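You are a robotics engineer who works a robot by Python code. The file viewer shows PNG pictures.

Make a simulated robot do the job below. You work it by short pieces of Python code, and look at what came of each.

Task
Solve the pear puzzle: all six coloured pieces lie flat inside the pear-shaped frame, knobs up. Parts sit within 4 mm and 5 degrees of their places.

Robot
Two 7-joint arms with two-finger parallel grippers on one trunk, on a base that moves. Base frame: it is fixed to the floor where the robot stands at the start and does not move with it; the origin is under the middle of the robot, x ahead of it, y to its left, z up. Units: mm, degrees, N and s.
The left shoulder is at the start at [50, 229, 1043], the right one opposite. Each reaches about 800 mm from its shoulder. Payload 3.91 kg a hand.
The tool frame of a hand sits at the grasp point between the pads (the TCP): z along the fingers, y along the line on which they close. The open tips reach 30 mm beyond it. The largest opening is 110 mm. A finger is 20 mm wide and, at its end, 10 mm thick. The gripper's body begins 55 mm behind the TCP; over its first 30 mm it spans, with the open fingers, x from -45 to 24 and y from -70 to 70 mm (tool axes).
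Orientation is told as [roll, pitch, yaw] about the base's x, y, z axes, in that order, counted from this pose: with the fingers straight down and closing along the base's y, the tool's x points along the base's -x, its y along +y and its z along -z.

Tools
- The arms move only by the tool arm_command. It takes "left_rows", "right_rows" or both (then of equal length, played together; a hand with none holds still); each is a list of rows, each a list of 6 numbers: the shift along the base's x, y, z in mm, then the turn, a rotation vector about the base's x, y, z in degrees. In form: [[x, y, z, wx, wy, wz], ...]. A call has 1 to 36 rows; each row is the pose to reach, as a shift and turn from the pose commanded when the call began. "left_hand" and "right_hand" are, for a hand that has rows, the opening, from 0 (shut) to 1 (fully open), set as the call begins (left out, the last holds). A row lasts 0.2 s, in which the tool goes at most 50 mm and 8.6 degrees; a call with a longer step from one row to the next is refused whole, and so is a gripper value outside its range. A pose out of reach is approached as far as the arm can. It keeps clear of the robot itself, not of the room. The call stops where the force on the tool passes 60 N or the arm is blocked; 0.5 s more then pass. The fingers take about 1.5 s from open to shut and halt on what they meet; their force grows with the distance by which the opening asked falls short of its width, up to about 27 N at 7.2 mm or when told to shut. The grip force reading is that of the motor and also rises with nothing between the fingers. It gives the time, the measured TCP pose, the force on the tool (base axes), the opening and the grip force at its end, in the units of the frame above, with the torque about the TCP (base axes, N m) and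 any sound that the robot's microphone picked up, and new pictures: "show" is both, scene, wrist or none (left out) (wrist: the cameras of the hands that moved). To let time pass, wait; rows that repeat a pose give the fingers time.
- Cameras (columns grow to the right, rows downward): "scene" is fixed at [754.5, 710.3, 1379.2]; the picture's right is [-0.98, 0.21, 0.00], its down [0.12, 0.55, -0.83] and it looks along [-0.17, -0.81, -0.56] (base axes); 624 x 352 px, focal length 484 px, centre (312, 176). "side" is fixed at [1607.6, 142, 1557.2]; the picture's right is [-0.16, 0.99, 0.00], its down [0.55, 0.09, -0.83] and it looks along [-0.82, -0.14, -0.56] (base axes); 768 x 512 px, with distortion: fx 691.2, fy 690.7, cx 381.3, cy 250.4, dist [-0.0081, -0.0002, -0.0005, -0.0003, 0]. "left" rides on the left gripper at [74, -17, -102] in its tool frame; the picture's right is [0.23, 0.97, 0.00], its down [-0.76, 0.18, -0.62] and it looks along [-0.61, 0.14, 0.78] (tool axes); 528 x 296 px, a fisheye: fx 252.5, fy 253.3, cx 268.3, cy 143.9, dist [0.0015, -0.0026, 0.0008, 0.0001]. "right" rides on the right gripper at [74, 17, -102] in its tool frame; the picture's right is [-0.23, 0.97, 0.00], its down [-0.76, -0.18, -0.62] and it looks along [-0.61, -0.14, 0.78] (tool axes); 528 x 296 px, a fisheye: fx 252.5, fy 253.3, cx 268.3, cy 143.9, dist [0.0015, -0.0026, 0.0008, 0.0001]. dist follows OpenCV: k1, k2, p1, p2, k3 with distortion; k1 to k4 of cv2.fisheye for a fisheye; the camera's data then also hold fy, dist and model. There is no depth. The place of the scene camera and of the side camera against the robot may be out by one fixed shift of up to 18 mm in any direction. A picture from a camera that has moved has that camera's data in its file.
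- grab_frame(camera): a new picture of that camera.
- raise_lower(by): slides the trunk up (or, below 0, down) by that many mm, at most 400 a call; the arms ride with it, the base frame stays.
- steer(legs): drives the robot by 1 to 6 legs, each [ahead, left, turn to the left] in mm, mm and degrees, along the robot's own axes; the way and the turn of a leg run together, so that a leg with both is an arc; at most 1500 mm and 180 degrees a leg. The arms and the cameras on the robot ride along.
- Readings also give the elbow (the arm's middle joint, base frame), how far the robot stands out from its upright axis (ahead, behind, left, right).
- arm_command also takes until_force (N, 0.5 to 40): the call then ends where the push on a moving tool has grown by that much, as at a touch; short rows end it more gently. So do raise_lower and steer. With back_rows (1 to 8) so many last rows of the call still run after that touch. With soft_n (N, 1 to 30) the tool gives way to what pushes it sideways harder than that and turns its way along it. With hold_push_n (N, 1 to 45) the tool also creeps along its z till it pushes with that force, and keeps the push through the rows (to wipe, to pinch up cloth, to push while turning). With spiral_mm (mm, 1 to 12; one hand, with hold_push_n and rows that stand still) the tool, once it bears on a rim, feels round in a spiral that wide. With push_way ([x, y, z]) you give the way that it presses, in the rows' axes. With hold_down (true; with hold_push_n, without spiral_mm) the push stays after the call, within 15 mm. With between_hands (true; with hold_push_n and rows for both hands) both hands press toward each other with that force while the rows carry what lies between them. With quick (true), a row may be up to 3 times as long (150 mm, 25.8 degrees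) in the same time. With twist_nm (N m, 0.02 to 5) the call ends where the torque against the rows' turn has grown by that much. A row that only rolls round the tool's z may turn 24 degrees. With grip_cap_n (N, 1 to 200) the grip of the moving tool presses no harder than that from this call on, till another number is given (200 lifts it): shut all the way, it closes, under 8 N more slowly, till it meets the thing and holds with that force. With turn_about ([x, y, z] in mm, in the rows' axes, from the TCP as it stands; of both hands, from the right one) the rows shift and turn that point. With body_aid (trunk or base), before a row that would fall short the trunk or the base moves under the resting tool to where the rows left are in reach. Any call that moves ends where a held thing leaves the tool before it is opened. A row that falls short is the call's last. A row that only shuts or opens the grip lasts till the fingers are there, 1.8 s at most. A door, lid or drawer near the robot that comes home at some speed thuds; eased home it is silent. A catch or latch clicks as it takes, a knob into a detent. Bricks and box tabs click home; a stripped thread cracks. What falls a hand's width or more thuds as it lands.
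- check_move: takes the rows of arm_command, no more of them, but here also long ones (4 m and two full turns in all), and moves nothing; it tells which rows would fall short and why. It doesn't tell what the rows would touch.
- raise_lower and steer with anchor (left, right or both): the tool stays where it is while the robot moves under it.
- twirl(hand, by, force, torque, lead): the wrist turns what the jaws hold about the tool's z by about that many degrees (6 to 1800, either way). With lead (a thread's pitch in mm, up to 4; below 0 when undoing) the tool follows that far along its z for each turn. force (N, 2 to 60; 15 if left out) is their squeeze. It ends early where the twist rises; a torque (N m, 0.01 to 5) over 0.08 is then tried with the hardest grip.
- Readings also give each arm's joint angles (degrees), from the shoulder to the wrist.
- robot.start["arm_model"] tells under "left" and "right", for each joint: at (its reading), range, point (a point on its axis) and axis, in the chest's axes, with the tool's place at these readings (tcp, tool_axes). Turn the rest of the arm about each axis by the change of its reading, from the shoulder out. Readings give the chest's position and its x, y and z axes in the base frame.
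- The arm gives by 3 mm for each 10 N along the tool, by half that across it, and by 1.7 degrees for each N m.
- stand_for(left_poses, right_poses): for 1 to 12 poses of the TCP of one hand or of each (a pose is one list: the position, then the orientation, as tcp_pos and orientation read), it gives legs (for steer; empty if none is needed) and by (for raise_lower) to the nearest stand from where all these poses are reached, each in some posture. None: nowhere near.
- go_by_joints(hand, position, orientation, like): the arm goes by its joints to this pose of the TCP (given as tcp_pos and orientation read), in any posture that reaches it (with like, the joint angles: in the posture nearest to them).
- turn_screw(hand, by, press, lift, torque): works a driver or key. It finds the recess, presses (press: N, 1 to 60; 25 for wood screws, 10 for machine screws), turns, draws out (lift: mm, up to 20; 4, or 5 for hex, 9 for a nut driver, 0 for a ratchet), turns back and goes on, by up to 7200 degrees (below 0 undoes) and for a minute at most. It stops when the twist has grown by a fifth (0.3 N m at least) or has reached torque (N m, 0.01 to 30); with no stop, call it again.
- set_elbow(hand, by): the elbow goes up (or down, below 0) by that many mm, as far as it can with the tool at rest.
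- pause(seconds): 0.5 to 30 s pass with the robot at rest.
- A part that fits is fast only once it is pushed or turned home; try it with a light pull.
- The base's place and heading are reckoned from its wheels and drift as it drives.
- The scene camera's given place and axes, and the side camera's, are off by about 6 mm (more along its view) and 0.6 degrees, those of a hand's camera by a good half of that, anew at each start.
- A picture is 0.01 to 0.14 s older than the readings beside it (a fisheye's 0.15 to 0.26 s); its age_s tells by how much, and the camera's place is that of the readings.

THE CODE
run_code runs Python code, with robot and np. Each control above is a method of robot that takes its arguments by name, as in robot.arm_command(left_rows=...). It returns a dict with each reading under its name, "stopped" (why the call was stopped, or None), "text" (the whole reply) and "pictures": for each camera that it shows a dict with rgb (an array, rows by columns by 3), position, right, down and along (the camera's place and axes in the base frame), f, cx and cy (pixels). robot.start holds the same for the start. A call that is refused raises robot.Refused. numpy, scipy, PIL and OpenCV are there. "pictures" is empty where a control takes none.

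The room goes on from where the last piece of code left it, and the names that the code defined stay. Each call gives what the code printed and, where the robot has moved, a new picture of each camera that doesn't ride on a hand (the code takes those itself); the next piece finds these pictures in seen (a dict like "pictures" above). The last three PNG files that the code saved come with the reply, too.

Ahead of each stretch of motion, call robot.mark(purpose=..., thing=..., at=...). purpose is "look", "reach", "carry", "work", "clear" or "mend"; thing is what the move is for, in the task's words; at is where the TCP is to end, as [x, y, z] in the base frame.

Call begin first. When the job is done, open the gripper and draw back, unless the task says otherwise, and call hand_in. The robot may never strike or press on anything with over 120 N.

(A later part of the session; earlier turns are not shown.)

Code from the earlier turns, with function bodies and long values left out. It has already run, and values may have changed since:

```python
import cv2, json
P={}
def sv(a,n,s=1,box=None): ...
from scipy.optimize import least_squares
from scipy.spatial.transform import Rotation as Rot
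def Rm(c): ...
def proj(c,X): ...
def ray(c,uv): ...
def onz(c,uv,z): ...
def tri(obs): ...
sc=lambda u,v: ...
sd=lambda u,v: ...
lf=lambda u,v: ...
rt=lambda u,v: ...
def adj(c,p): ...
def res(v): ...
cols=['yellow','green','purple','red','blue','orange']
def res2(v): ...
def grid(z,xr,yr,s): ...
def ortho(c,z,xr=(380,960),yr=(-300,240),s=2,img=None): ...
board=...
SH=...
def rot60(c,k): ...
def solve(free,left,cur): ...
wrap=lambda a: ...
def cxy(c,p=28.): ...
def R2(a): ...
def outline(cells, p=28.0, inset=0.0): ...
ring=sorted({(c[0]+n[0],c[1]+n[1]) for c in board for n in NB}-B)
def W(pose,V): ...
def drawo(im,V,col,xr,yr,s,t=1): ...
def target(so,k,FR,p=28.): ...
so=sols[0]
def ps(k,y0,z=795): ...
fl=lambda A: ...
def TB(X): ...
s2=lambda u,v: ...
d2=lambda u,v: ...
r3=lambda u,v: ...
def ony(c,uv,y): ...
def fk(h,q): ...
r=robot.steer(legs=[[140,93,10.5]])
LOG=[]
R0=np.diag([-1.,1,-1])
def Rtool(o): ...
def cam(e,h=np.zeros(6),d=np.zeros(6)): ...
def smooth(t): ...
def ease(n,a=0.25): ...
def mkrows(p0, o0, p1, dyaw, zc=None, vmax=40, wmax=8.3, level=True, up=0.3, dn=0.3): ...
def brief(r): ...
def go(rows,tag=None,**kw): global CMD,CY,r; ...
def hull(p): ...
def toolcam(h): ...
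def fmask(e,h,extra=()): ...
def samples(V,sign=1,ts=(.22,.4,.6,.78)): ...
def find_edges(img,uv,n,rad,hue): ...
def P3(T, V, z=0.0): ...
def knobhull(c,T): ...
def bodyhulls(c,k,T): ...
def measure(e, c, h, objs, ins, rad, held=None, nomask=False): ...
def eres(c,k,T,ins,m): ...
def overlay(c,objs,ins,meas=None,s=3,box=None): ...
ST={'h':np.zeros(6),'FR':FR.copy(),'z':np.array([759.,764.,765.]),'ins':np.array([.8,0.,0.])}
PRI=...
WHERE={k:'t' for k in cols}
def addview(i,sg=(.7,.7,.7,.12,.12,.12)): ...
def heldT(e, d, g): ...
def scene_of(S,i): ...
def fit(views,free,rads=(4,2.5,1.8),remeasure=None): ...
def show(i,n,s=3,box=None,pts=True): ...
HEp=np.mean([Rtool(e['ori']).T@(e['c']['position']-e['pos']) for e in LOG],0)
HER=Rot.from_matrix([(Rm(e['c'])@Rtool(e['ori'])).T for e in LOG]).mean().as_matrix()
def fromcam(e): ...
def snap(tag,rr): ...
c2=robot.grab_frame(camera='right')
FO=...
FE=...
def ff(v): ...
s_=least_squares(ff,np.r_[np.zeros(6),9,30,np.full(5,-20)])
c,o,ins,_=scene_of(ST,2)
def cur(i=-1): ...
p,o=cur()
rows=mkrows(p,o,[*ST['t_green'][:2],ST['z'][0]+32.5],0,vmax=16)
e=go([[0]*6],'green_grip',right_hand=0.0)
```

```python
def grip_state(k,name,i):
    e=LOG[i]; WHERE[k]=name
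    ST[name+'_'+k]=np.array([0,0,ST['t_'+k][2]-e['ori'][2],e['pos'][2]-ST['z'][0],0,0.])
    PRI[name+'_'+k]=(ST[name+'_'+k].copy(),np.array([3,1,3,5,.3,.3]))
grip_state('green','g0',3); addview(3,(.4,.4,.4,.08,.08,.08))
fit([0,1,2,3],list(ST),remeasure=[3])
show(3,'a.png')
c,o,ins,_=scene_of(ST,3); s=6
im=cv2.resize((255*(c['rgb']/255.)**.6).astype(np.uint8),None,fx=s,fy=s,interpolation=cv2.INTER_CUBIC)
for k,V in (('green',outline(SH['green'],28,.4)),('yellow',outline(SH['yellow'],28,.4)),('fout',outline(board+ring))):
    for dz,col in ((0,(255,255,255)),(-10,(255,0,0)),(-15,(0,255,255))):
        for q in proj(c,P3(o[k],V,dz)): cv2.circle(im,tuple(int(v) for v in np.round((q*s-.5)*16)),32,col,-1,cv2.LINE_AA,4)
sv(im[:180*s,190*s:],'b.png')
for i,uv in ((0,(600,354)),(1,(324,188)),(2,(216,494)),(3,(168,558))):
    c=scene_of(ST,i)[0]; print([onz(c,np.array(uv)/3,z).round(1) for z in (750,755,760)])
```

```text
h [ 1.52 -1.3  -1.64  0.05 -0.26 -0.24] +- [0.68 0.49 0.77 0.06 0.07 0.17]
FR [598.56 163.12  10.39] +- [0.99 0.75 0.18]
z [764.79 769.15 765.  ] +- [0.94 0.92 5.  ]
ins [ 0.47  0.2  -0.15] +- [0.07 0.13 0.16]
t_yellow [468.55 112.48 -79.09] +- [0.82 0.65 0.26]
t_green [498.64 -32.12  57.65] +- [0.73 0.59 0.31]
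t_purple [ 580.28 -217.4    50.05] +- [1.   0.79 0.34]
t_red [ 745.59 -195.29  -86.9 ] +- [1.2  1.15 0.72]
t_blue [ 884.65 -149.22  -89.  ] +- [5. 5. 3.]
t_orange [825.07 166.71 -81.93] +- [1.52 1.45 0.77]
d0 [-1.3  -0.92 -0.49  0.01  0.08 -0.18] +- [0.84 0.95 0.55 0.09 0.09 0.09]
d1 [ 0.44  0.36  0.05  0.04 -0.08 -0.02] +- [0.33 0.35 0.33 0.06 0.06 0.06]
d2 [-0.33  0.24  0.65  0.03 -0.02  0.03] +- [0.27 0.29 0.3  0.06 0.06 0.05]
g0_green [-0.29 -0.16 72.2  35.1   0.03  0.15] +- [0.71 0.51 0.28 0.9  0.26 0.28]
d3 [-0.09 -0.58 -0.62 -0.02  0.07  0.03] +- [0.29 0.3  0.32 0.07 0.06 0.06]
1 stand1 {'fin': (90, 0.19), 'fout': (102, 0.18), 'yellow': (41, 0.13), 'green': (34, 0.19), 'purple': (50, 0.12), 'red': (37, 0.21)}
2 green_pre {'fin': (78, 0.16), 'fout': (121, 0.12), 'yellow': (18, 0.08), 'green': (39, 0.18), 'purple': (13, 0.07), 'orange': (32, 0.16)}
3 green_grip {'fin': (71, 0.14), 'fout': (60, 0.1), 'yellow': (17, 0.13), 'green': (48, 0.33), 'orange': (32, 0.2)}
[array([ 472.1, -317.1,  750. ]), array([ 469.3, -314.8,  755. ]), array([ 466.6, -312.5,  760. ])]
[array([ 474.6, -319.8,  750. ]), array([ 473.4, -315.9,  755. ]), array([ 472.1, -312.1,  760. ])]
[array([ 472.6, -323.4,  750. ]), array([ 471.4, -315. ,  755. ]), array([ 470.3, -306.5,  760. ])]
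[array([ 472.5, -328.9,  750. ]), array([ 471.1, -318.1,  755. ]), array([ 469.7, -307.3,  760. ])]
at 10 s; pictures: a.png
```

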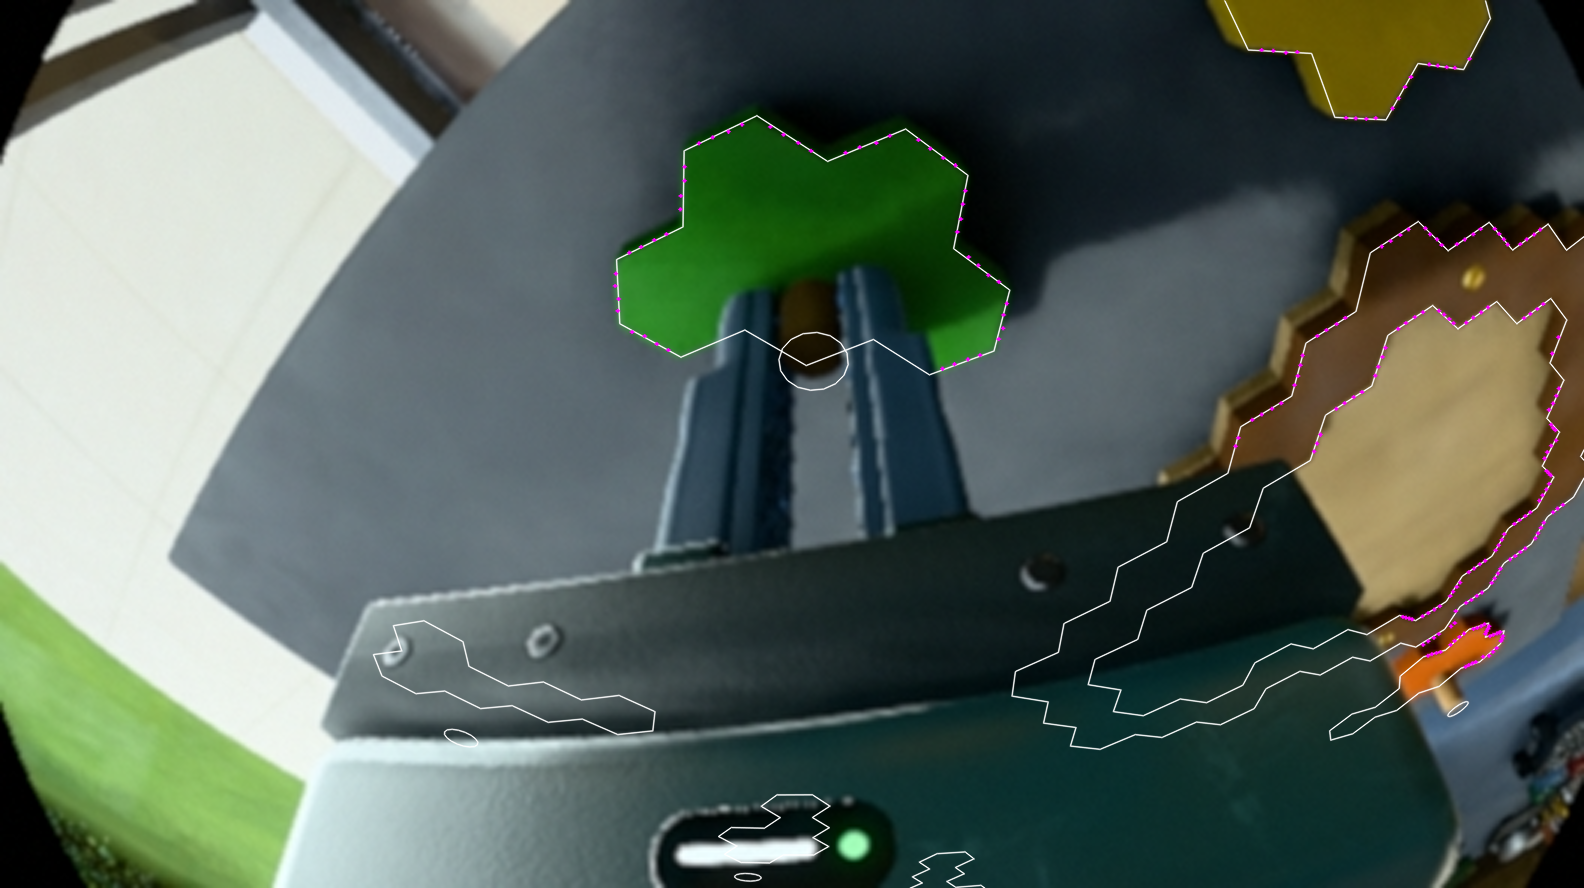

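```python
def place_target(k,gname,FRp=None,off=(0,0,0)):
    T=target(so,k,ST['FR'] if FRp is None else FRp)+np.array(off); g=ST[gname+'_'+k]; yaw=T[2]-g[2]
    xy=T[:2]-(Rtool([0,0,yaw])@[g[0],g[1],0])[:2]; return xy,yaw
xy,yaw=place_target('green','g0'); p,o=cur(); p[2]=796.4
rows=mkrows(p,o,[*xy,820],wrap(yaw-o[2]),zc=848,up=.22,dn=.25); print(len(rows)); print(np.array(rows).round(1))
t=robot.check_move(right_rows=rows)['text']; print(t)
if 'every row' in t:
    robot.mark(purpose="carry",thing="green piece",at=[float(xy[0]),float(xy[1]),805])
    e=go(rows,'green_hover'); sv(e['c']['rgb'],'a.png',3)
```

```text
25
[[   0.     0.     4.2    0.     0.     0. ]
 [   0.     0.    16.6    0.     0.     0. ]
 [   0.5    0.2   37.4    0.     0.    -0.4]
 [   8.2    2.8   51.6    0.     0.    -7.5]
 [  17.2    5.8   51.6    0.     0.   -15.8]
 [  26.2    8.9   51.6    0.     0.   -24.1]
 [  35.2   11.9   51.6    0.     0.   -32.4]
 [  44.2   15.    51.6    0.     0.   -40.7]
 [  53.1   18.1   51.6    0.     0.   -48.9]
 [  62.1   21.1   51.6    0.     0.   -57.2]
 [  71.1   24.2   51.6    0.     0.   -65.5]
 [  80.1   27.2   51.6    0.     0.   -73.8]
 [  89.1   30.3   51.6    0.1    0.   -82.1]
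 [  98.1   33.3   51.6    0.1    0.   -90.3]
 [ 107.1   36.4   51.6    0.1    0.   -98.6]
 [ 116.1   39.4   51.6    0.1    0.  -106.9]
 [ 125.1   42.5   51.6    0.1    0.  -115.2]
 [ 134.1   45.5   51.6    0.1    0.  -123.5]
 [ 143.1   48.6   51.6    0.1   -0.  -131.7]
 [ 152.    51.6   51.6    0.1   -0.  -140. ]
 [ 161.    54.7   51.1    0.1   -0.  -148.3]
 [ 170.    57.8   46.8    0.1   -0.  -156.6]
 [ 177.5   60.3   38.3    0.2   -0.  -163.5]
 [ 181.2   61.5   27.8    0.2   -0.1 -166.9]
 [ 181.2   61.5   23.6    0.2   -0.1 -166.9]]
every row is in reach
{'time': 15.7, 'stopped': None, 'right_tcp_pos': [674.4, 30.5, 824.3], 'right_orientation': [0.0, -0.9, 178.1], 'right_force': [-13.0, 1.4, 7.8], 'right_ft_torque': [0.04, 0.35, 0.02], 'right_grip_width': 11.7, 'right_gripper_force': 26.6, 'right_joint angles': [86.4, 25.5, -89.8, 72.4, -91.8, 88.3, 57.3], 'right_elbow': [494.8, -202.8, 1025.5], 'chest position': [105.7, 86.5, 1041.9]}
  > stops so far: 1
cmd [678.6  30.7 818.6] -181.9
snap [672.05407627  31.02071327 822.81540622] [ -0.10990962  -0.97384106 178.12352937] [  74.8   17.  -103.5] [-0.6061 -0.1417  0.7827]
at 16 s; pictures: scene, side, a.png
```

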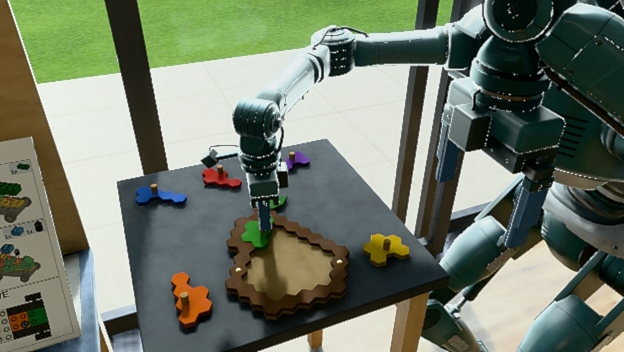

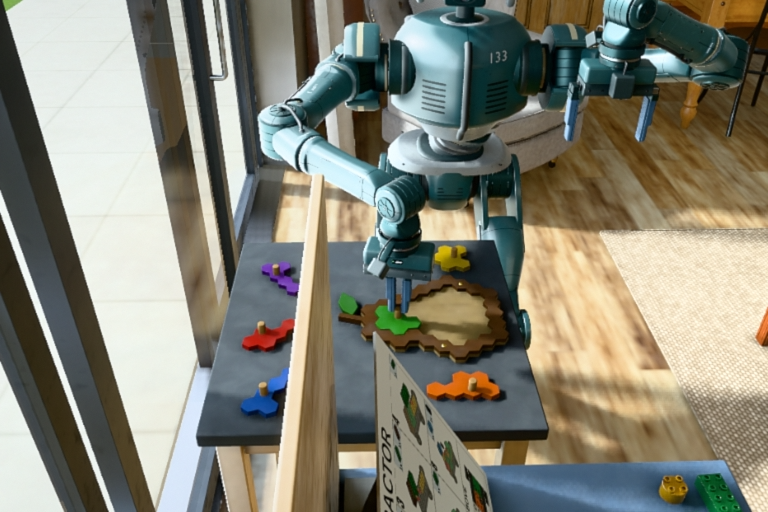

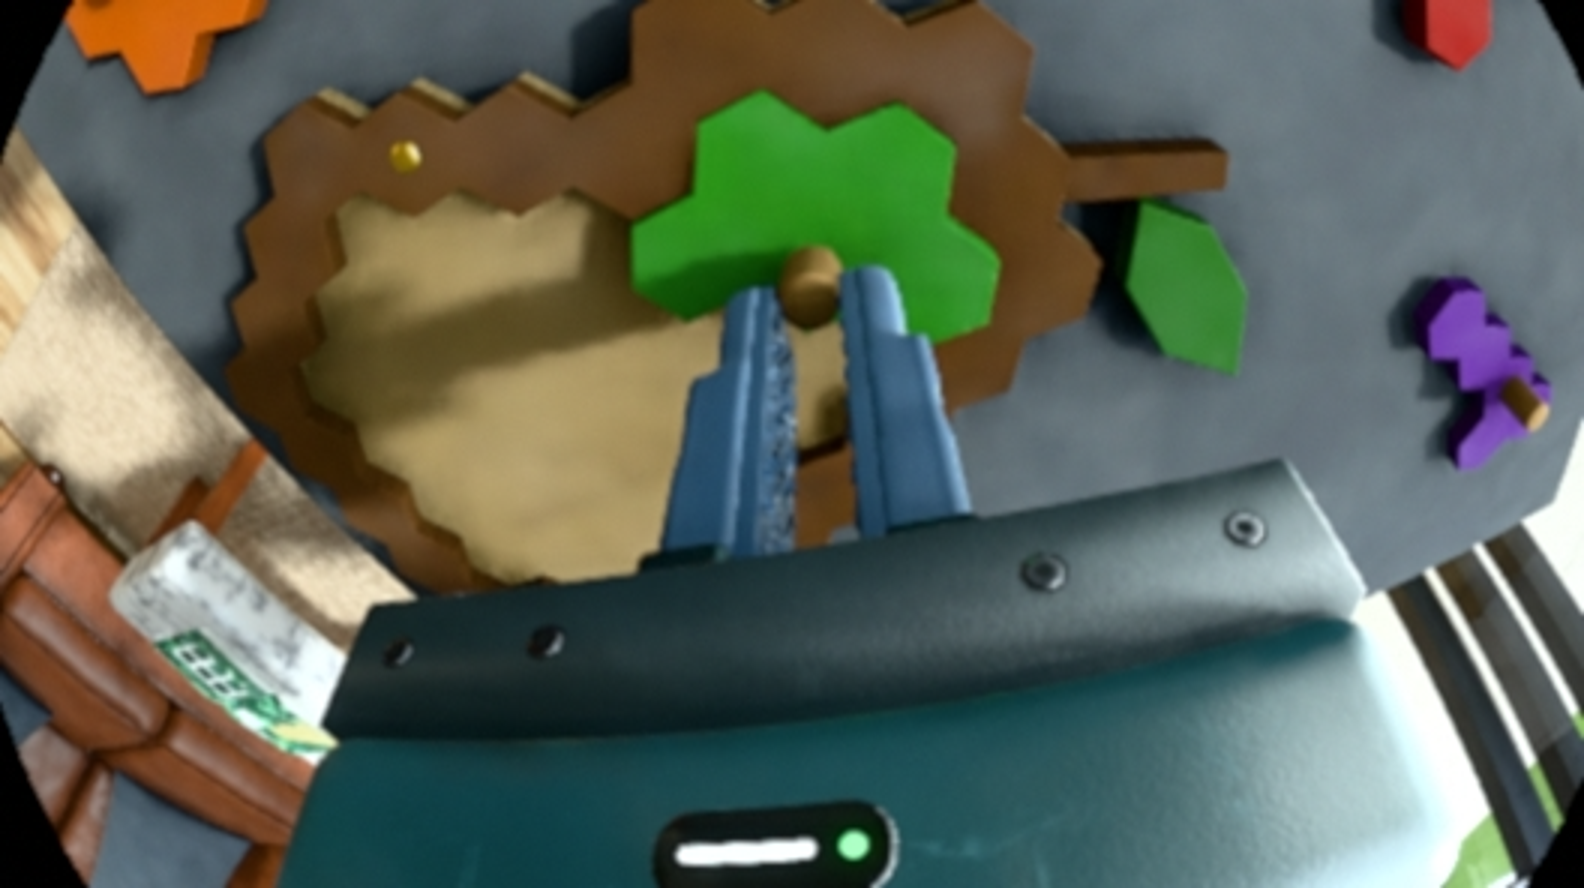

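```python
WHERE['green']='g1'; ST['g1_green']=np.array([1,0,72.2,44,0,5.]); PRI['g1_green']=(ST['g1_green'].copy(),np.array([8,2,5,10,2,20.]))
addview(4,(1.5,1.5,1.5,.3,.3,.3))
V=outline(SH['green'],28,.4); c3,o3,_,_=scene_of(ST,3); uv3=proj(c3,P3(o3['green'],V))*3
pairs=[((757,116),(765,90)),((684,151),(698,125)),((683,227),(693,196)),((617,259),(632,228)),((620,324),(634,290)),((681,357),(688,321)),((828,161),(828,130)),((906,129),(899,103)),((968,175),(955,146)),((954,248),(948,215)),((1010,290),(1000,256)),((994,351),(990,320))]
ii=[int(np.argmin(np.linalg.norm(uv3-a,axis=1))) for a,b in pairs]; ob=np.array([b for a,b in pairs])/3
c4=cam(LOG[4],ST['h'])
s_=least_squares(lambda g:np.r_[(proj(c4,P3(heldT(LOG[4],np.zeros(6),g),V[ii]))-ob).ravel()/.5,(g-PRI['g1_green'][0])/PRI['g1_green'][1]],ST['g1_green']); print(s_.x.round(2),s_.fun.round(1))
ST['g1_green']=s_.x
fit([4],['d4','g1_green'],rads=(5,4,2.5,2))
show(4,'a.png')
print(scene_of(ST,4)[1]['green'].round(2),target(so,'green',ST['FR']).round(2),cur())
n=robot.grab_frame(camera='right')['pictures']['right']; print(n['position'],LOG[4]['c']['position'],np.abs(n['rgb'].astype(float)-LOG[4]['c']['rgb']).mean())
sv(seen['scene']['rgb'],'b.png',8,(190,130,350,270)); sv(seen['side']['rgb'],'c.png',8,(325,240,485,370))
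```

```text
[ 0.81  0.74 72.57 48.41 -0.05 -4.5 ] [-1.   0.  -0.9 -1.5  1.  -0.7  0.2 -1.  -0.3  0.1  1.8  1.9 -0.1  1.6 -0.2 -0.6  1.6 -0.3 -1.1  0.7  0.4  0.7 -1.4 -0.9 -0.   0.4  0.1  0.4 -0.  -0.5]
d4 [ 4.38 -0.44  1.72  0.29 -0.04  1.05] +- [0.23 0.19 0.18 0.06 0.17 0.05]
g1_green [ 0.86  0.62 72.6  47.39  0.86 -7.13] +- [0.16 0.13 0.23 0.33 0.6  0.9 ]
4 green_hover {'fin': (19, 0.73), 'fout': (47, 0.7), 'green': (45, 0.14), 'purple': (70, 0.26)}
[ 676.52   30.29 -108.2   777.13   -0.34    8.05] [679.89  30.12 250.39] (array([676.43609246,  30.58455967, 824.53491503]), array([ -0.402473  ,  -0.93643338, 179.17439476]))
[748.   11.3 925. ] [748.   11.3 925. ] 1.937822055009555
at 16 s; pictures: a.png, b.png, c.png
```

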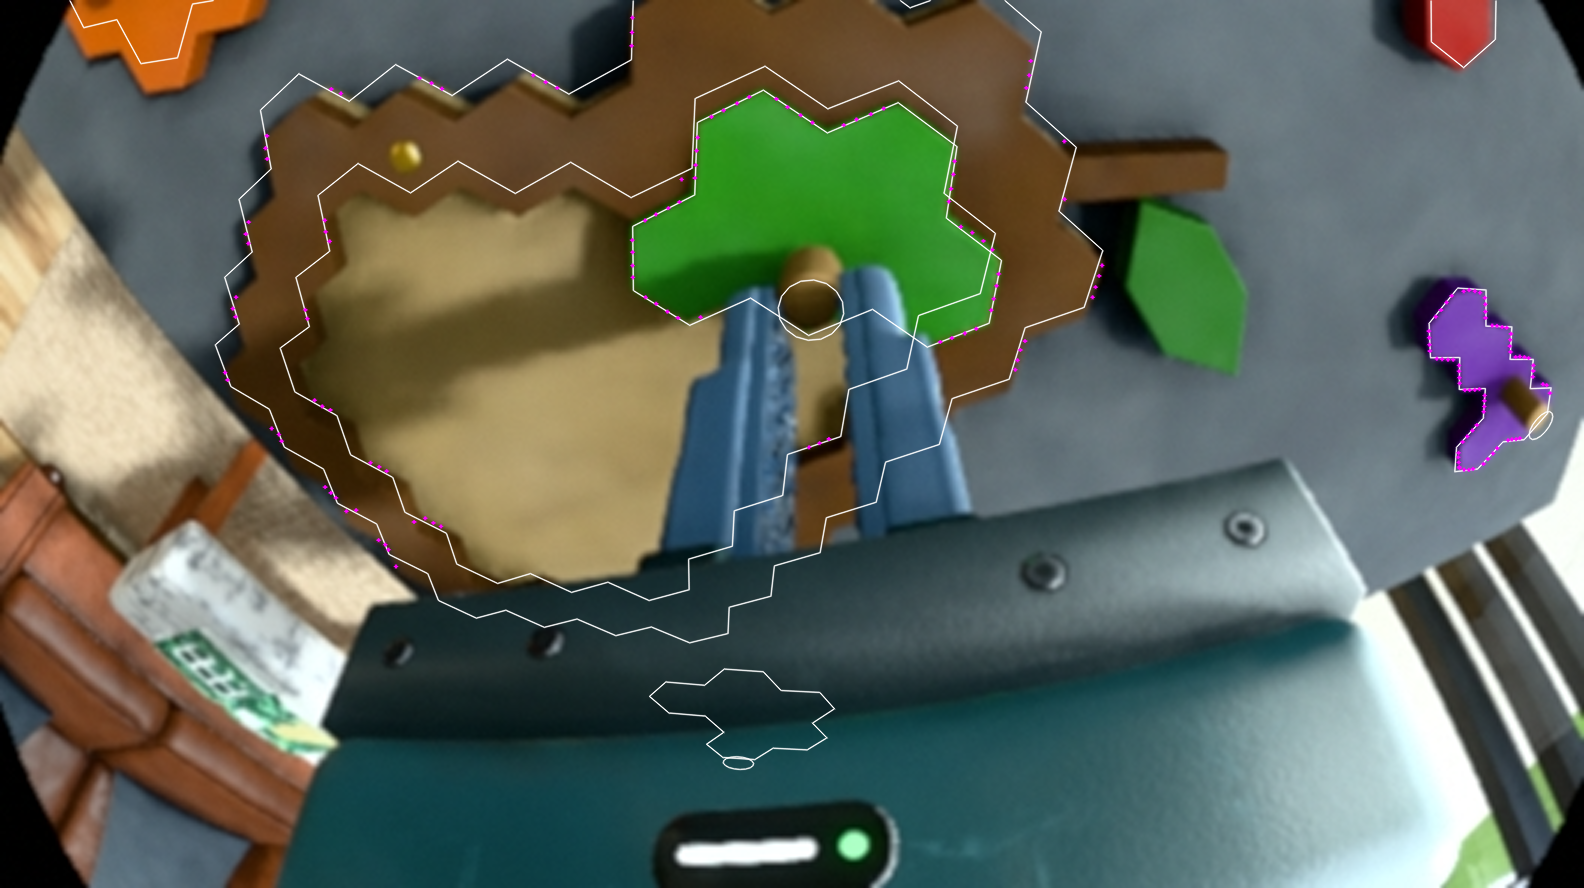

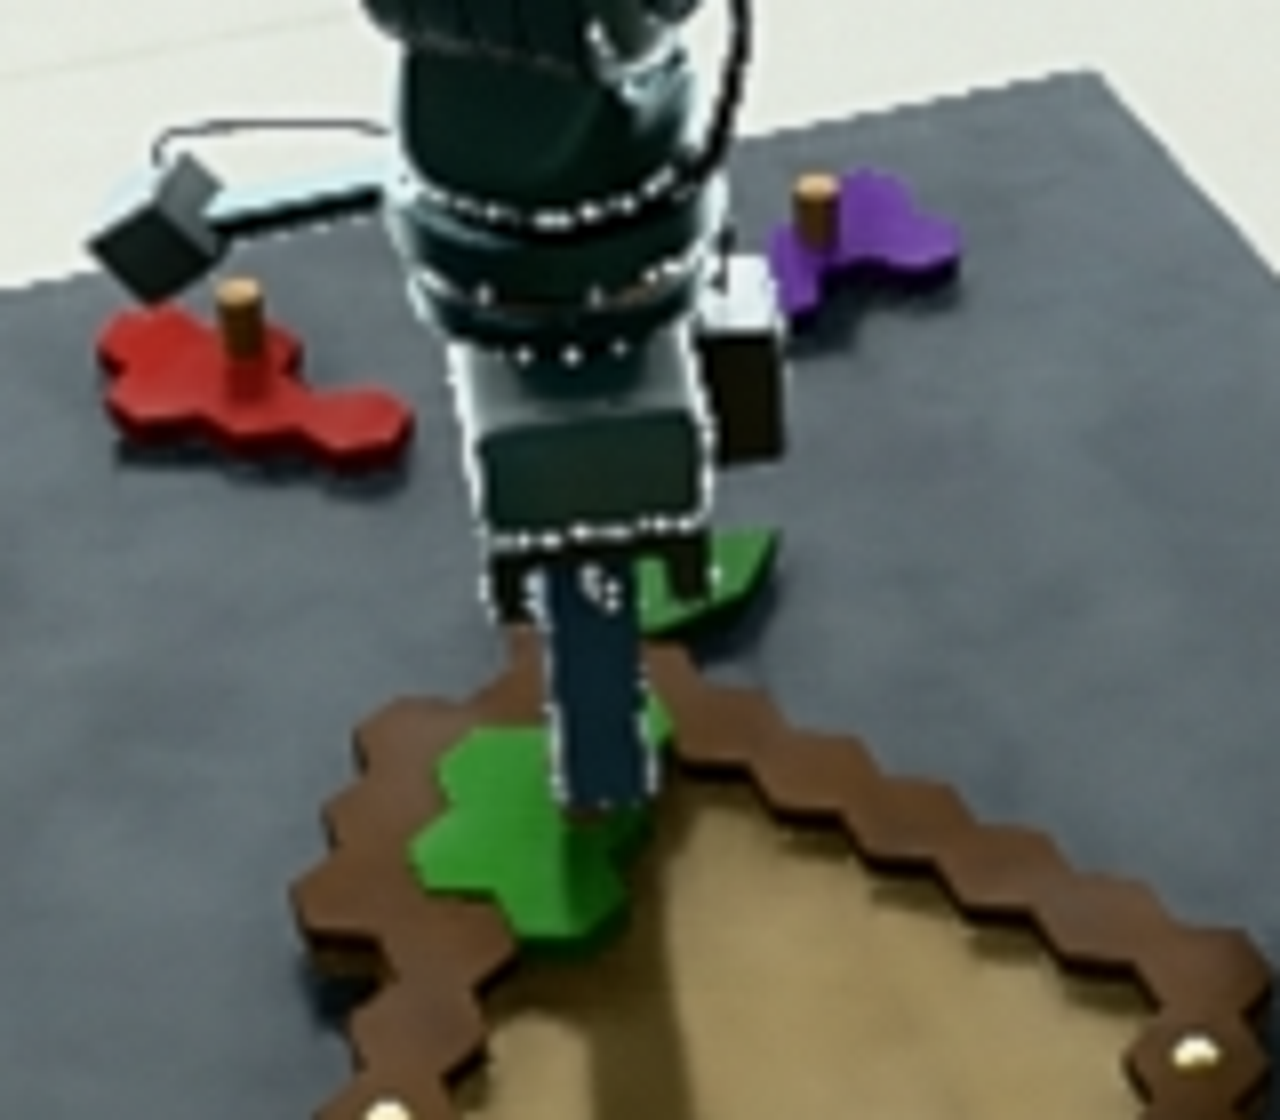

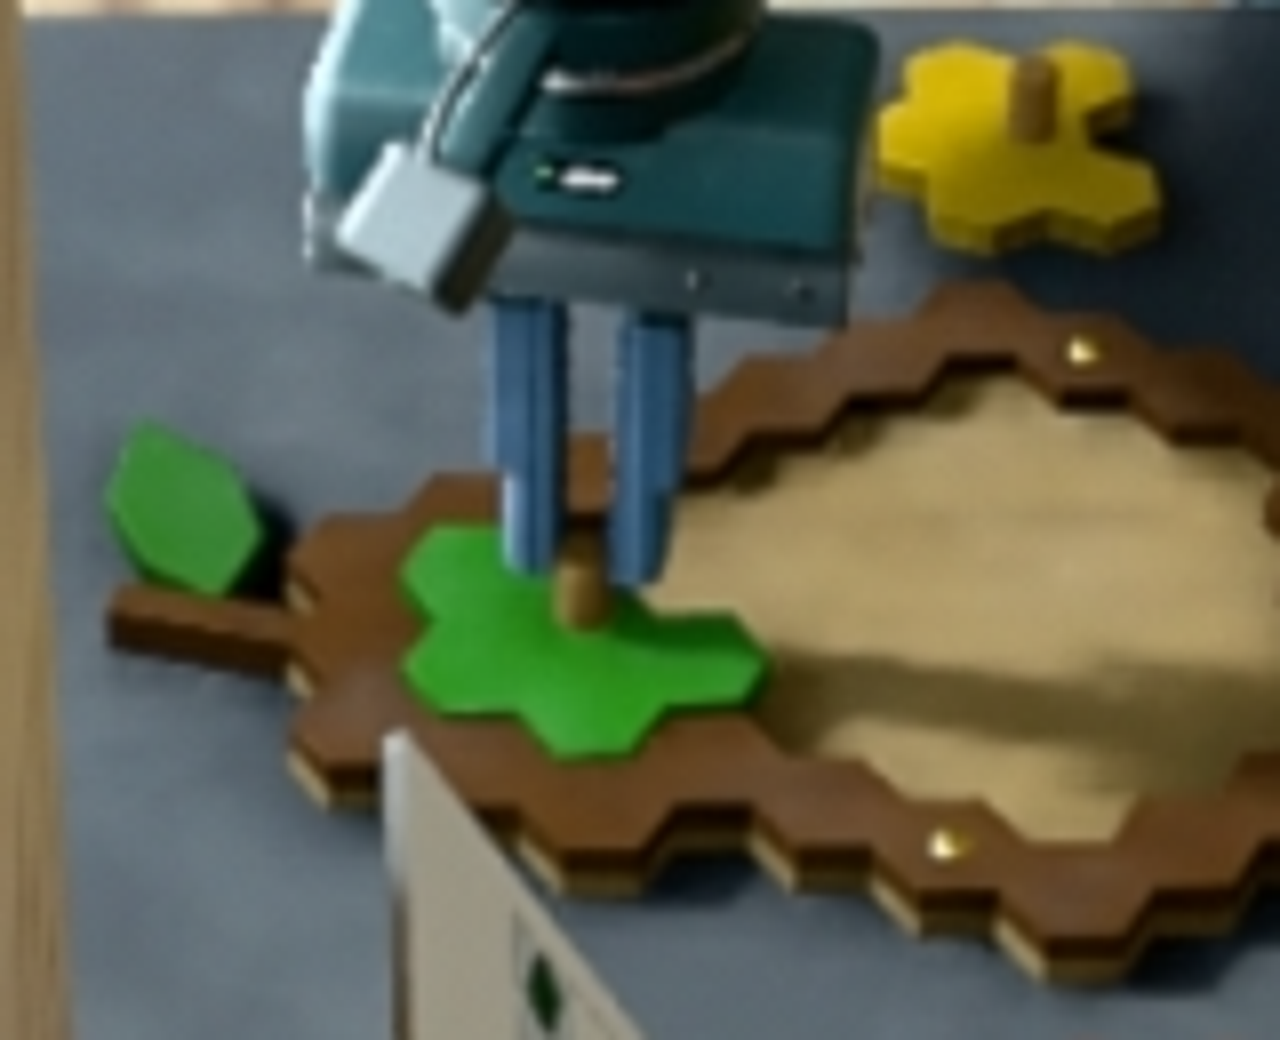

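```python
def shift(a,b,box):
    A=cv2.cvtColor(a[box[1]:box[3],box[0]:box[2]],cv2.COLOR_RGB2GRAY).astype(np.float32);Bq=cv2.cvtColor(b[box[1]:box[3],box[0]:box[2]],cv2.COLOR_RGB2GRAY).astype(np.float32)
    return cv2.findTransformECC(A,Bq,np.eye(2,3,dtype=np.float32),cv2.MOTION_TRANSLATION)[1][:,2].round(2)
for n,b in {'frame bottom':(222,280,355,325),'orange':(165,268,218,330),'blue':(130,180,190,210),'corner':(112,172,135,195)}.items(): print('scene',n,shift(P['scene']['rgb'],seen['scene']['rgb'],b))
for n,b in {'frame':(470,280,520,365),'leaf':(335,290,362,325),'orange':(424,368,505,405),'corner':(520,410,555,445),'red':(238,315,290,355)}.items(): print('side',n,shift(P['side']['rgb'],seen['side']['rgb'],b))
c,o,ins,_=scene_of(ST,4)
Vi=P3(o['fin'],outline(board,28,-.3));Vo=P3(o['fout'],outline(board+ring));VV=np.r_[Vi,Vo,P3(o['orange'],outline(SH['orange'],28,.4)),P3(o['purple'],outline(SH['purple'],28,.4)),P3(o['red'],outline(SH['red'],28,.4))]; uv=proj(c,VV)*3
pairs=[((570,162),(573,190)),((515,193),(518,217)),((458,161),(463,192)),((410,192),(416,218)),((358,164),(368,194)),((1041,32),(1034,47)),((1026,102),(1020,115)),((1102,250),(1101,265)),((1084,307),(1085,320)),((1010,379),(1009,391)),((261,110),(268,138)),((216,345),(226,372)),((1430,357),(1430,357)),((1455,471),(1455,471))]
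ii=[int(np.argmin(np.linalg.norm(uv-a,axis=1))) for a,b in pairs]; ob=np.array([b for a,b in pairs])/3
for m in (12,14):
    s_=least_squares(lambda d:np.r_[(proj(cam(LOG[4],ST['h'],d),VV[ii[:m]])-ob[:m]).ravel()/.7,d/[8,8,8,2,2,2]],np.zeros(6)); print(s_.x.round(2),s_.fun.round(1))
ST['d4']=s_.x; PRI['d4']=(np.zeros(6),np.array([5,5,5,1,1,1.]))
fit([4],['d4','g1_green','t_purple','t_orange','t_red'],rads=(4,2.5,2))
show(4,'a.png')
print(scene_of(ST,4)[1]['green'].round(2),target(so,'green',ST['FR']).round(2),cur())
print(r['text'])
```

```text
scene frame bottom [ 0.45 -0.35]
scene orange [0.02 0.04]
scene blue [-0.03 -0.  ]
scene corner [0.   0.01]
side frame [ 5.16 -2.67]
side leaf [ 0. -0.]
side orange [0.03 0.02]
side corner [-0.4   0.73]
side red [-0.02  0.02]
[ 8.06 -1.08  1.39 -0.04 -1.3  -0.39] [ 0.2 -1.2  0.8  1.  -0.2 -1.9  0.3  0.9 -1.7 -1.1 -0.6  0.4 -0.1  1.5 -0.1 -1.  -0.4 -0.3  1.3  0.8 -0.1  1.2  0.6 -0.2  1.  -0.1  0.2 -0.  -0.6 -0.2]
[ 8.53 -0.69  1.84 -0.35 -1.03 -0.22] [ 0.6 -1.2  1.1  0.9  0.  -1.9  0.4  0.9 -1.8 -1.2 -0.4  0.9  0.   1.8 -0.5 -1.1 -0.9 -0.6  0.9  0.3 -0.5  1.1 -0.1 -0.  -0.2  0.4  1.3 -0.4  1.1 -0.1  0.2
 -0.2 -0.5 -0.1]
d4 [ 8.77 -0.88  1.79 -0.33 -0.46  0.03] +- [0.16 0.13 0.17 0.06 0.11 0.06]
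g1_green [ 0.86  0.62 72.6  47.39  0.86 -7.13] +- [0.16 0.13 0.23 0.33 0.6  0.9 ]
t_purple [ 579.17 -219.39   50.15] +- [0.43 0.55 0.28]
t_orange [824.24 165.79 -81.72] +- [0.2  0.49 0.63]
t_red [ 746.87 -196.52  -85.02] +- [2.01 1.37 2.5 ]
4 green_hover {'fin': (43, 0.18), 'fout': (104, 0.16), 'green': (45, 0.14), 'purple': (70, 0.21), 'red': (4, 0.04), 'orange': (16, 0.09)}
[ 681.24   29.33 -109.26  777.21   -0.82    7.64] [679.89  30.12 250.39] (array([680.81982426,  30.14411345, 824.60634796]), array([  0.20883254,  -0.50320611, 178.15304406]))
time: 15.7
left_tcp_pos: [475.7, 351.9, 1075.3]
left_orientation: [0.1, -0.1, 8.6]
left_force: [-0.7, 0.8, -0.4]
left_ft_torque: [0.04, 0.0, 0.01]
left_grip_width: 109.8
left_gripper_force: 0.1
left_joint angles: [111.1, 45.5, -75.5, 100.9, -68.0, 115.2, -117.7]
left_elbow: [300.8, 555.4, 1129.0]
right_tcp_pos: [674.4, 30.5, 824.3]
right_orientation: [0.0, -0.9, 178.1]
right_force: [-13.0, 1.4, 7.8]
right_ft_torque: [0.04, 0.35, 0.02]
right_grip_width: 11.7
right_gripper_force: 26.6
right_joint angles: [86.4, 25.5, -89.8, 72.4, -91.8, 88.3, 57.3]
right_elbow: [494.8, -202.8, 1025.5]
right joints allow a turn about the tool's z of: [110.0, -220.0]
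trunk travel left (down, up): [-263.0, 240.0]
robot x, y, heading: [108.7, 86.2, 8.6]
stands out: [651.0, 295.0, 505.0, 407.0]
chest position: [105.7, 86.5, 1041.9]
chest axes: [[0.989, 0.148, 0.0019], [-0.148, 0.989, -0.0004], [-0.002, 0.0001, 1.0]]
stops so far: 1
at 16 s; pictures: a.png
```

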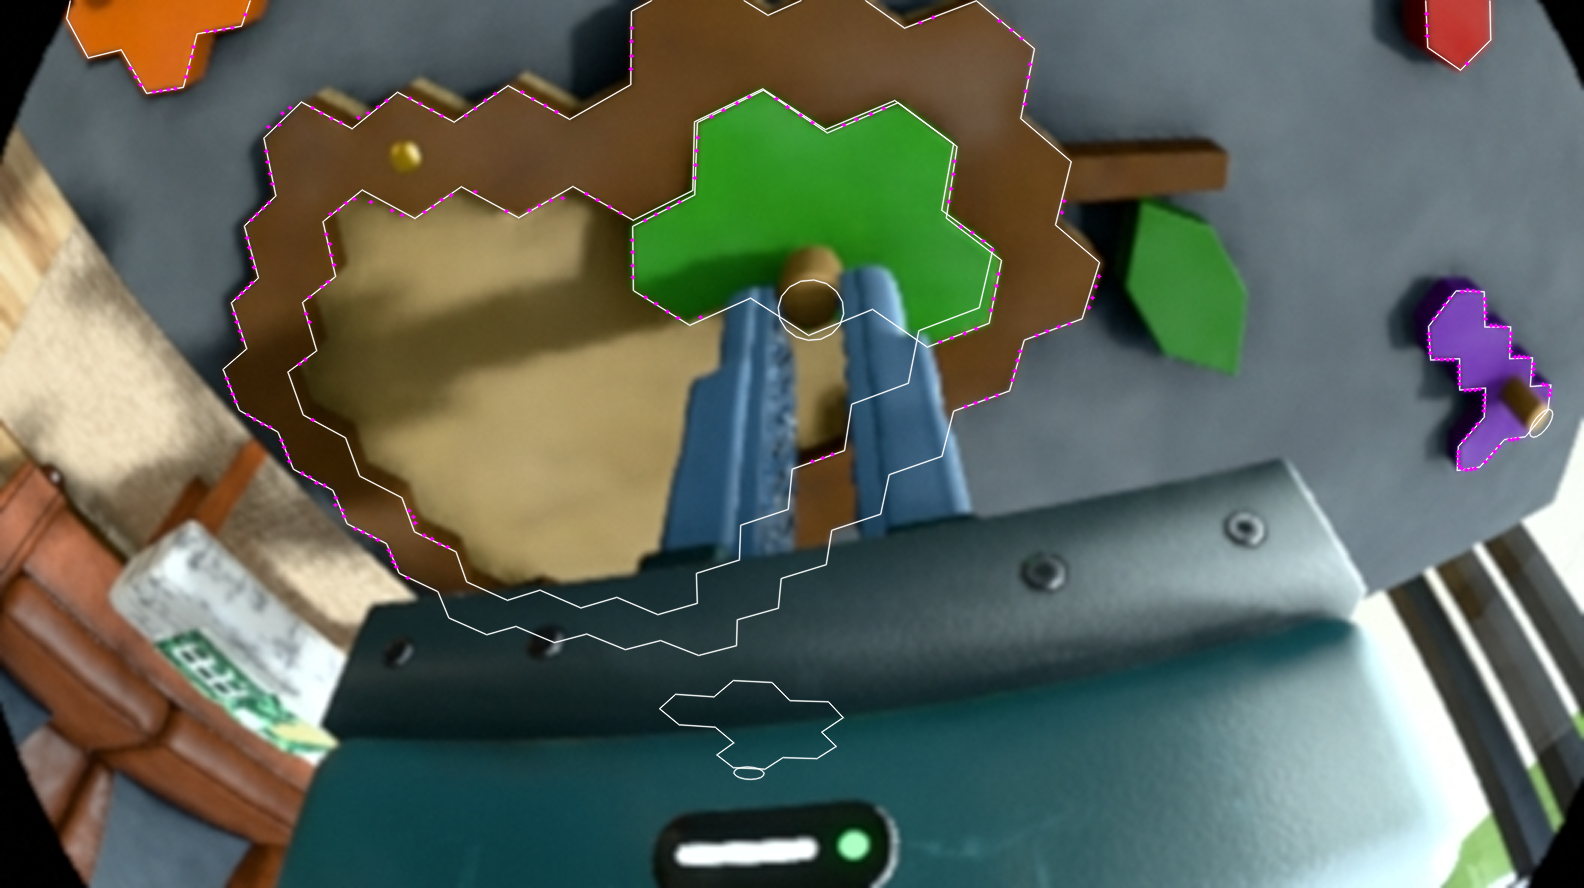

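```python
PRI['h']=(np.zeros(6),np.array([6,4,6,.4,.4,.4]))
PRI['g0_green']=(np.array([0,0,72,30,0,0.]),np.array([6,.4,3,.4,.3,.3]))
PRI['g1_green']=(np.array([0,0,72,42,0,0.]),np.array([8,.6,3,10,1,20]))
PRI['z']=(ST['z'].copy(),np.array([10,10,10.]))
for k in ['FR']+['t_'+k for k in cols]: PRI[k]=(ST[k].copy(),np.array([15,15,3.]))
for i in (1,2,3,4): PRI['d%d'%i]=(np.zeros(6),np.array([.7,.7,.7,.12,.12,.12]))
fit([0,1,2,3,4],list(ST),rads=(2,2))
ct=toolcam(ST['h'])
for (sx,sy),w,uv in FO:
    d=ray(ct,np.array(uv)/7+[155,60]); print(sx,sy,w/2,(ct['position']+d*(30-ct['position'][2])/d[2]).round(1))
print(scene_of(ST,4)[1]['green'].round(2),target(so,'green',ST['FR']).round(2),cur())
for e in LOG[2:]:
    t,R,_=fk('right',e['q']); print(e['tag'],(R2(8.55)@t[:2]+[106.2,86.3]).round(1),round(t[2]+1042.7,1),e['pos'].round(1),e['rpos'],e['cmd'].round(1))
```

```text
h [ 5.03 -1.87 -6.99 -0.02 -0.08 -0.37] +- [0.5  0.53 0.6  0.07 0.07 0.23]
FR [593.93 163.8   10.51] +- [0.77 0.45 0.23]
z [769.74 773.83 765.  ] +- [ 0.7  0.7 10. ]
ins [ 0.44  0.01 -0.01] +- [0.06 0.09 0.1 ]
t_yellow [464.09 112.84 -78.99] +- [0.61 0.58 0.29]
t_green [494.48 -31.78  57.76] +- [0.46 0.47 0.34]
t_purple [ 576.3  -216.68   50.36] +- [0.98 0.52 0.31]
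t_red [ 741.13 -194.9   -87.5 ] +- [1.02 0.94 0.6 ]
t_blue [ 884.65 -149.22  -89.  ] +- [15. 15.  3.]
t_orange [819.11 166.51 -81.54] +- [0.85 1.17 0.53]
d0 [-0.61 -0.83 -0.42 -0.02  0.04 -0.19] +- [0.89 1.11 0.55 0.09 0.09 0.09]
d1 [ 0.76  1.02  0.23  0.06 -0.1  -0.01] +- [0.5  0.54 0.47 0.08 0.08 0.07]
d2 [-0.68 -0.12  0.59 -0.09 -0.04  0.01] +- [0.43 0.42 0.38 0.07 0.07 0.07]
g0_green [ 3.57 -0.32 72.34 30.05  0.    0.16] +- [0.5  0.3  0.32 0.4  0.27 0.28]
d3 [-0.32 -0.94 -1.07 -0.04  0.05  0.04] +- [0.45 0.46 0.47 0.09 0.08 0.08]
g1_green [ 4.73  0.39 72.64 42.45  0.76 -7.02] +- [0.49 0.32 0.32 0.63 0.54 0.91]
d4 [ 0.33  0.07  0.63 -0.11 -0.11  0.02] +- [0.69 0.62 0.39 0.07 0.09 0.07]
2 green_pre {'fin': (78, 0.13), 'fout': (121, 0.12), 'yellow': (18, 0.08), 'green': (39, 0.18), 'purple': (13, 0.11), 'orange': (32, 0.15)}
3 green_grip {'fin': (73, 0.11), 'fout': (60, 0.09), 'yellow': (17, 0.09), 'green': (45, 0.3), 'orange': (32, 0.2)}
4 green_hover {'fin': (43, 0.2), 'fout': (104, 0.22), 'green': (46, 0.14), 'purple': (70, 0.15), 'red': (5, 0.08), 'orange': (15, 0.15)}
1 -1 54.95 [  9.7 -57.5  30. ]
-1 -1 54.95 [ -9.  -57.3  30. ]
1 1 54.95 [10.2 55.6 30. ]
-1 1 54.95 [-8.6 55.7 30. ]
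1 -1 18.4 [  9.  -20.1  30. ]
-1 -1 18.4 [ -9.  -19.8  30. ]
1 1 18.4 [ 9.7 18.9 30. ]
[ 676.47   30.57 -109.21  780.93   -0.5     7.87] [675.53  30.97 250.51] (array([672.38845828,  31.08906189, 823.44644026]), array([ -0.00015147,  -0.8559873 , 178.13682872]))
green_pre [497.1 -33.6] 835.6 [498.6 -34.2 836.4] [498.4 -35.  835.3] [497.2 -32.6 835. ]
green_grip [497.8 -31.3] 799.5 [499.1 -31.  799.7] [499.3 -32.2 799.4] [497.5 -30.8 795. ]
green_hover [674.2  31.8] 821.9 [672.1  31.  822.8] [674.4  30.5 824.3] [678.6  30.7 818.6]
at 16 s; pictures: none, as the robot has not moved
```

```python
PRI['h']=(np.array([4.8,-1.2,-7,0,0,0]),np.array([.6,.4,1.,.4,.4,.4]))
robot.mark(purpose="mend",thing="green piece",at=[669,31,818])
rows=[[-10*s,0.4*s,-1.5*s*s,0,0,0] for s in map(float,ease(5,.4))]
e=go(rows+[rows[-1]],'green_eased')
sv(e['c']['rgb'],'a.png',3); sv(robot.grab_frame(camera='scene')['pictures']['scene']['rgb'],'b.png',8,(190,170,350,290))
```

```text
{'time': 17.0, 'stopped': None, 'right_tcp_pos': [670.7, 30.3, 818.1], 'right_orientation': [-0.1, 0.2, 178.2], 'right_force': [3.5, 1.2, 3.1], 'right_ft_torque': [-0.01, -0.11, 0.05], 'right_grip_width': 11.6, 'right_gripper_force': 27.1, 'right_joint angles': [86.2, 26.7, -90.1, 75.4, -93.0, 87.2, 59.2], 'right_elbow': [493.2, -210.6, 1021.8], 'chest position': [107.7, 86.1, 1042.6]}
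  > stops so far: 1
cmd [668.6  31.1 817.1] -181.9
snap [668.99023118  31.70339222 820.21087735] [ -0.10516688   0.16640081 178.15584244] [  74.8   17.  -103.5] [-0.6061 -0.1417  0.7827]
at 17 s; pictures: scene, side, a.png, b.png
```

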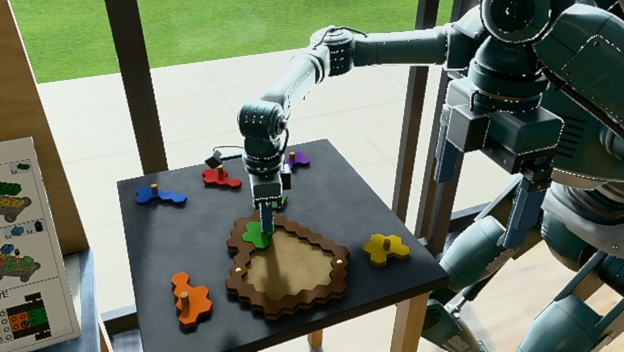

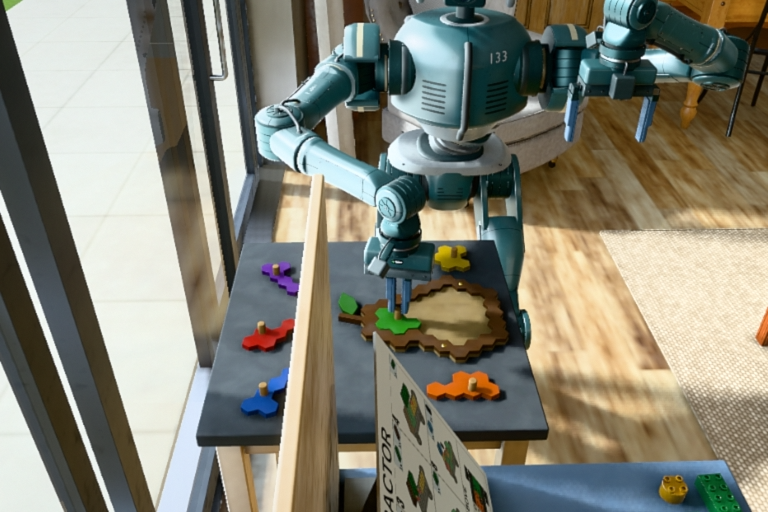

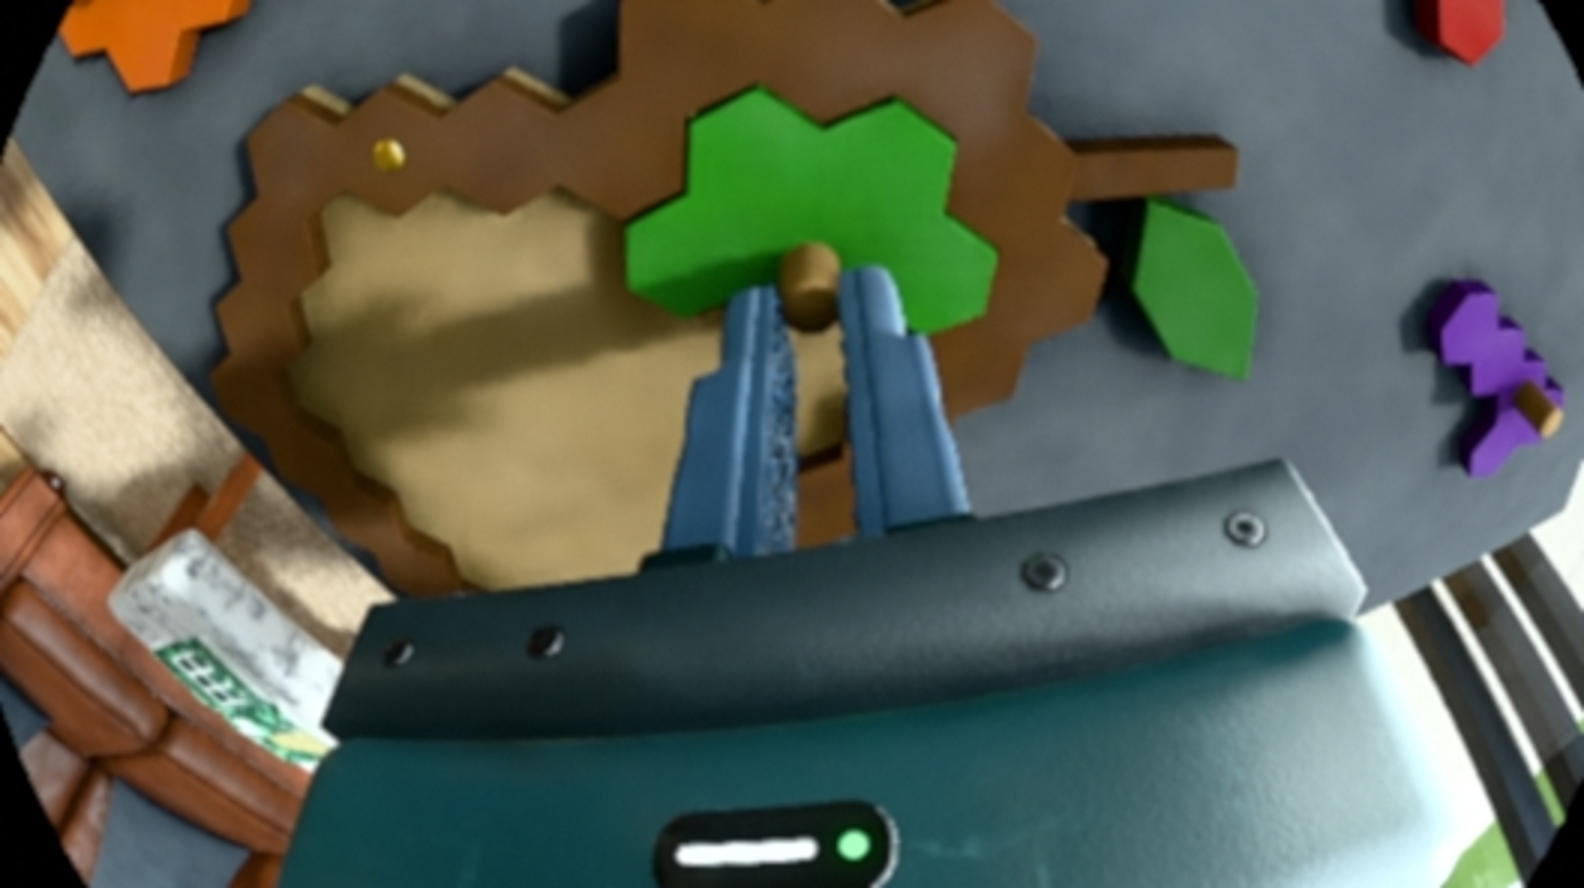

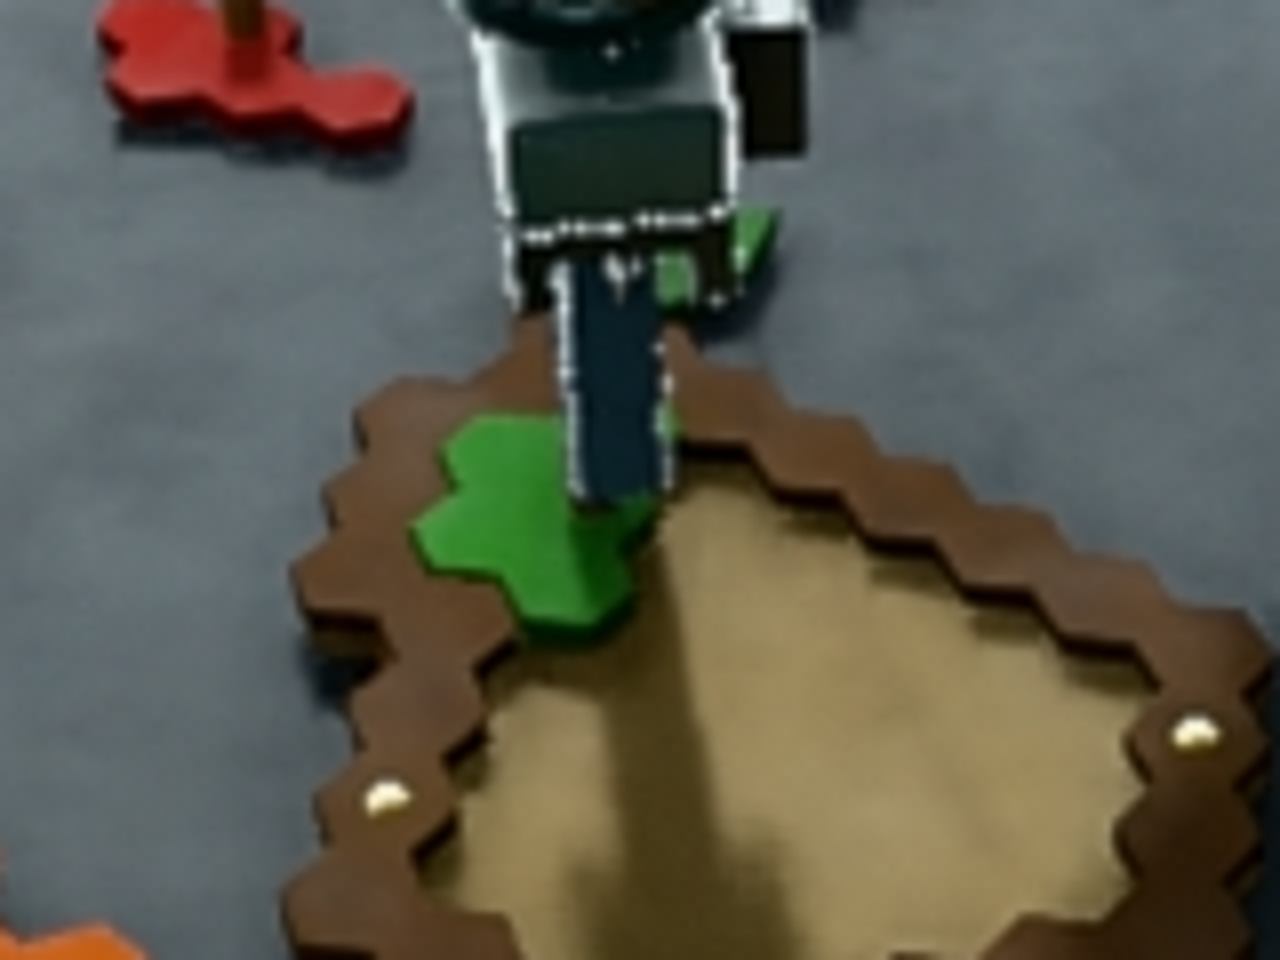

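```python
def newgrip(k,name,init,sig=(4,.6,3,6,1,8)):
    WHERE[k]=name; ST[name+'_'+k]=np.array(init,float); m=np.array(init,float); m[1]=0; m[4]=0; PRI[name+'_'+k]=(m,np.array(sig,float))
SG=(.7,.7,.7,.12,.12,.12)
newgrip('green','g2',[6,0,72.4,43,0,-1]); addview(5,SG)
fit([5],['d5','g2_green'],rads=(5,4,2.5,2))
print(scene_of(ST,5)[1]['green'].round(2),target(so,'green',ST['FR']).round(2),cur())
show(5,'a.png',7,(170,0,390,150))
```

```text
d5 [-0.31 -1.08 -2.75 -0.12  0.06 -0.11] +- [0.09 0.11 0.09 0.03 0.07 0.02]
g2_green [ 5.99  0.01 72.78 42.24  0.22  0.01] +- [0.16 0.1  0.22 0.34 0.46 0.69]
5 green_eased {'fin': (42, 0.34), 'fout': (104, 0.22), 'green': (46, 0.13), 'purple': (70, 0.2), 'orange': (13, 0.19)}
[ 674.74   30.4  -109.18  775.23   -0.25   -0.12] [675.53  30.97 250.51] (array([668.67594764,  30.62122781, 817.45663822]), array([  0.01901444,   0.11364551, 178.04494089]))
at 17 s; pictures: a.png
```

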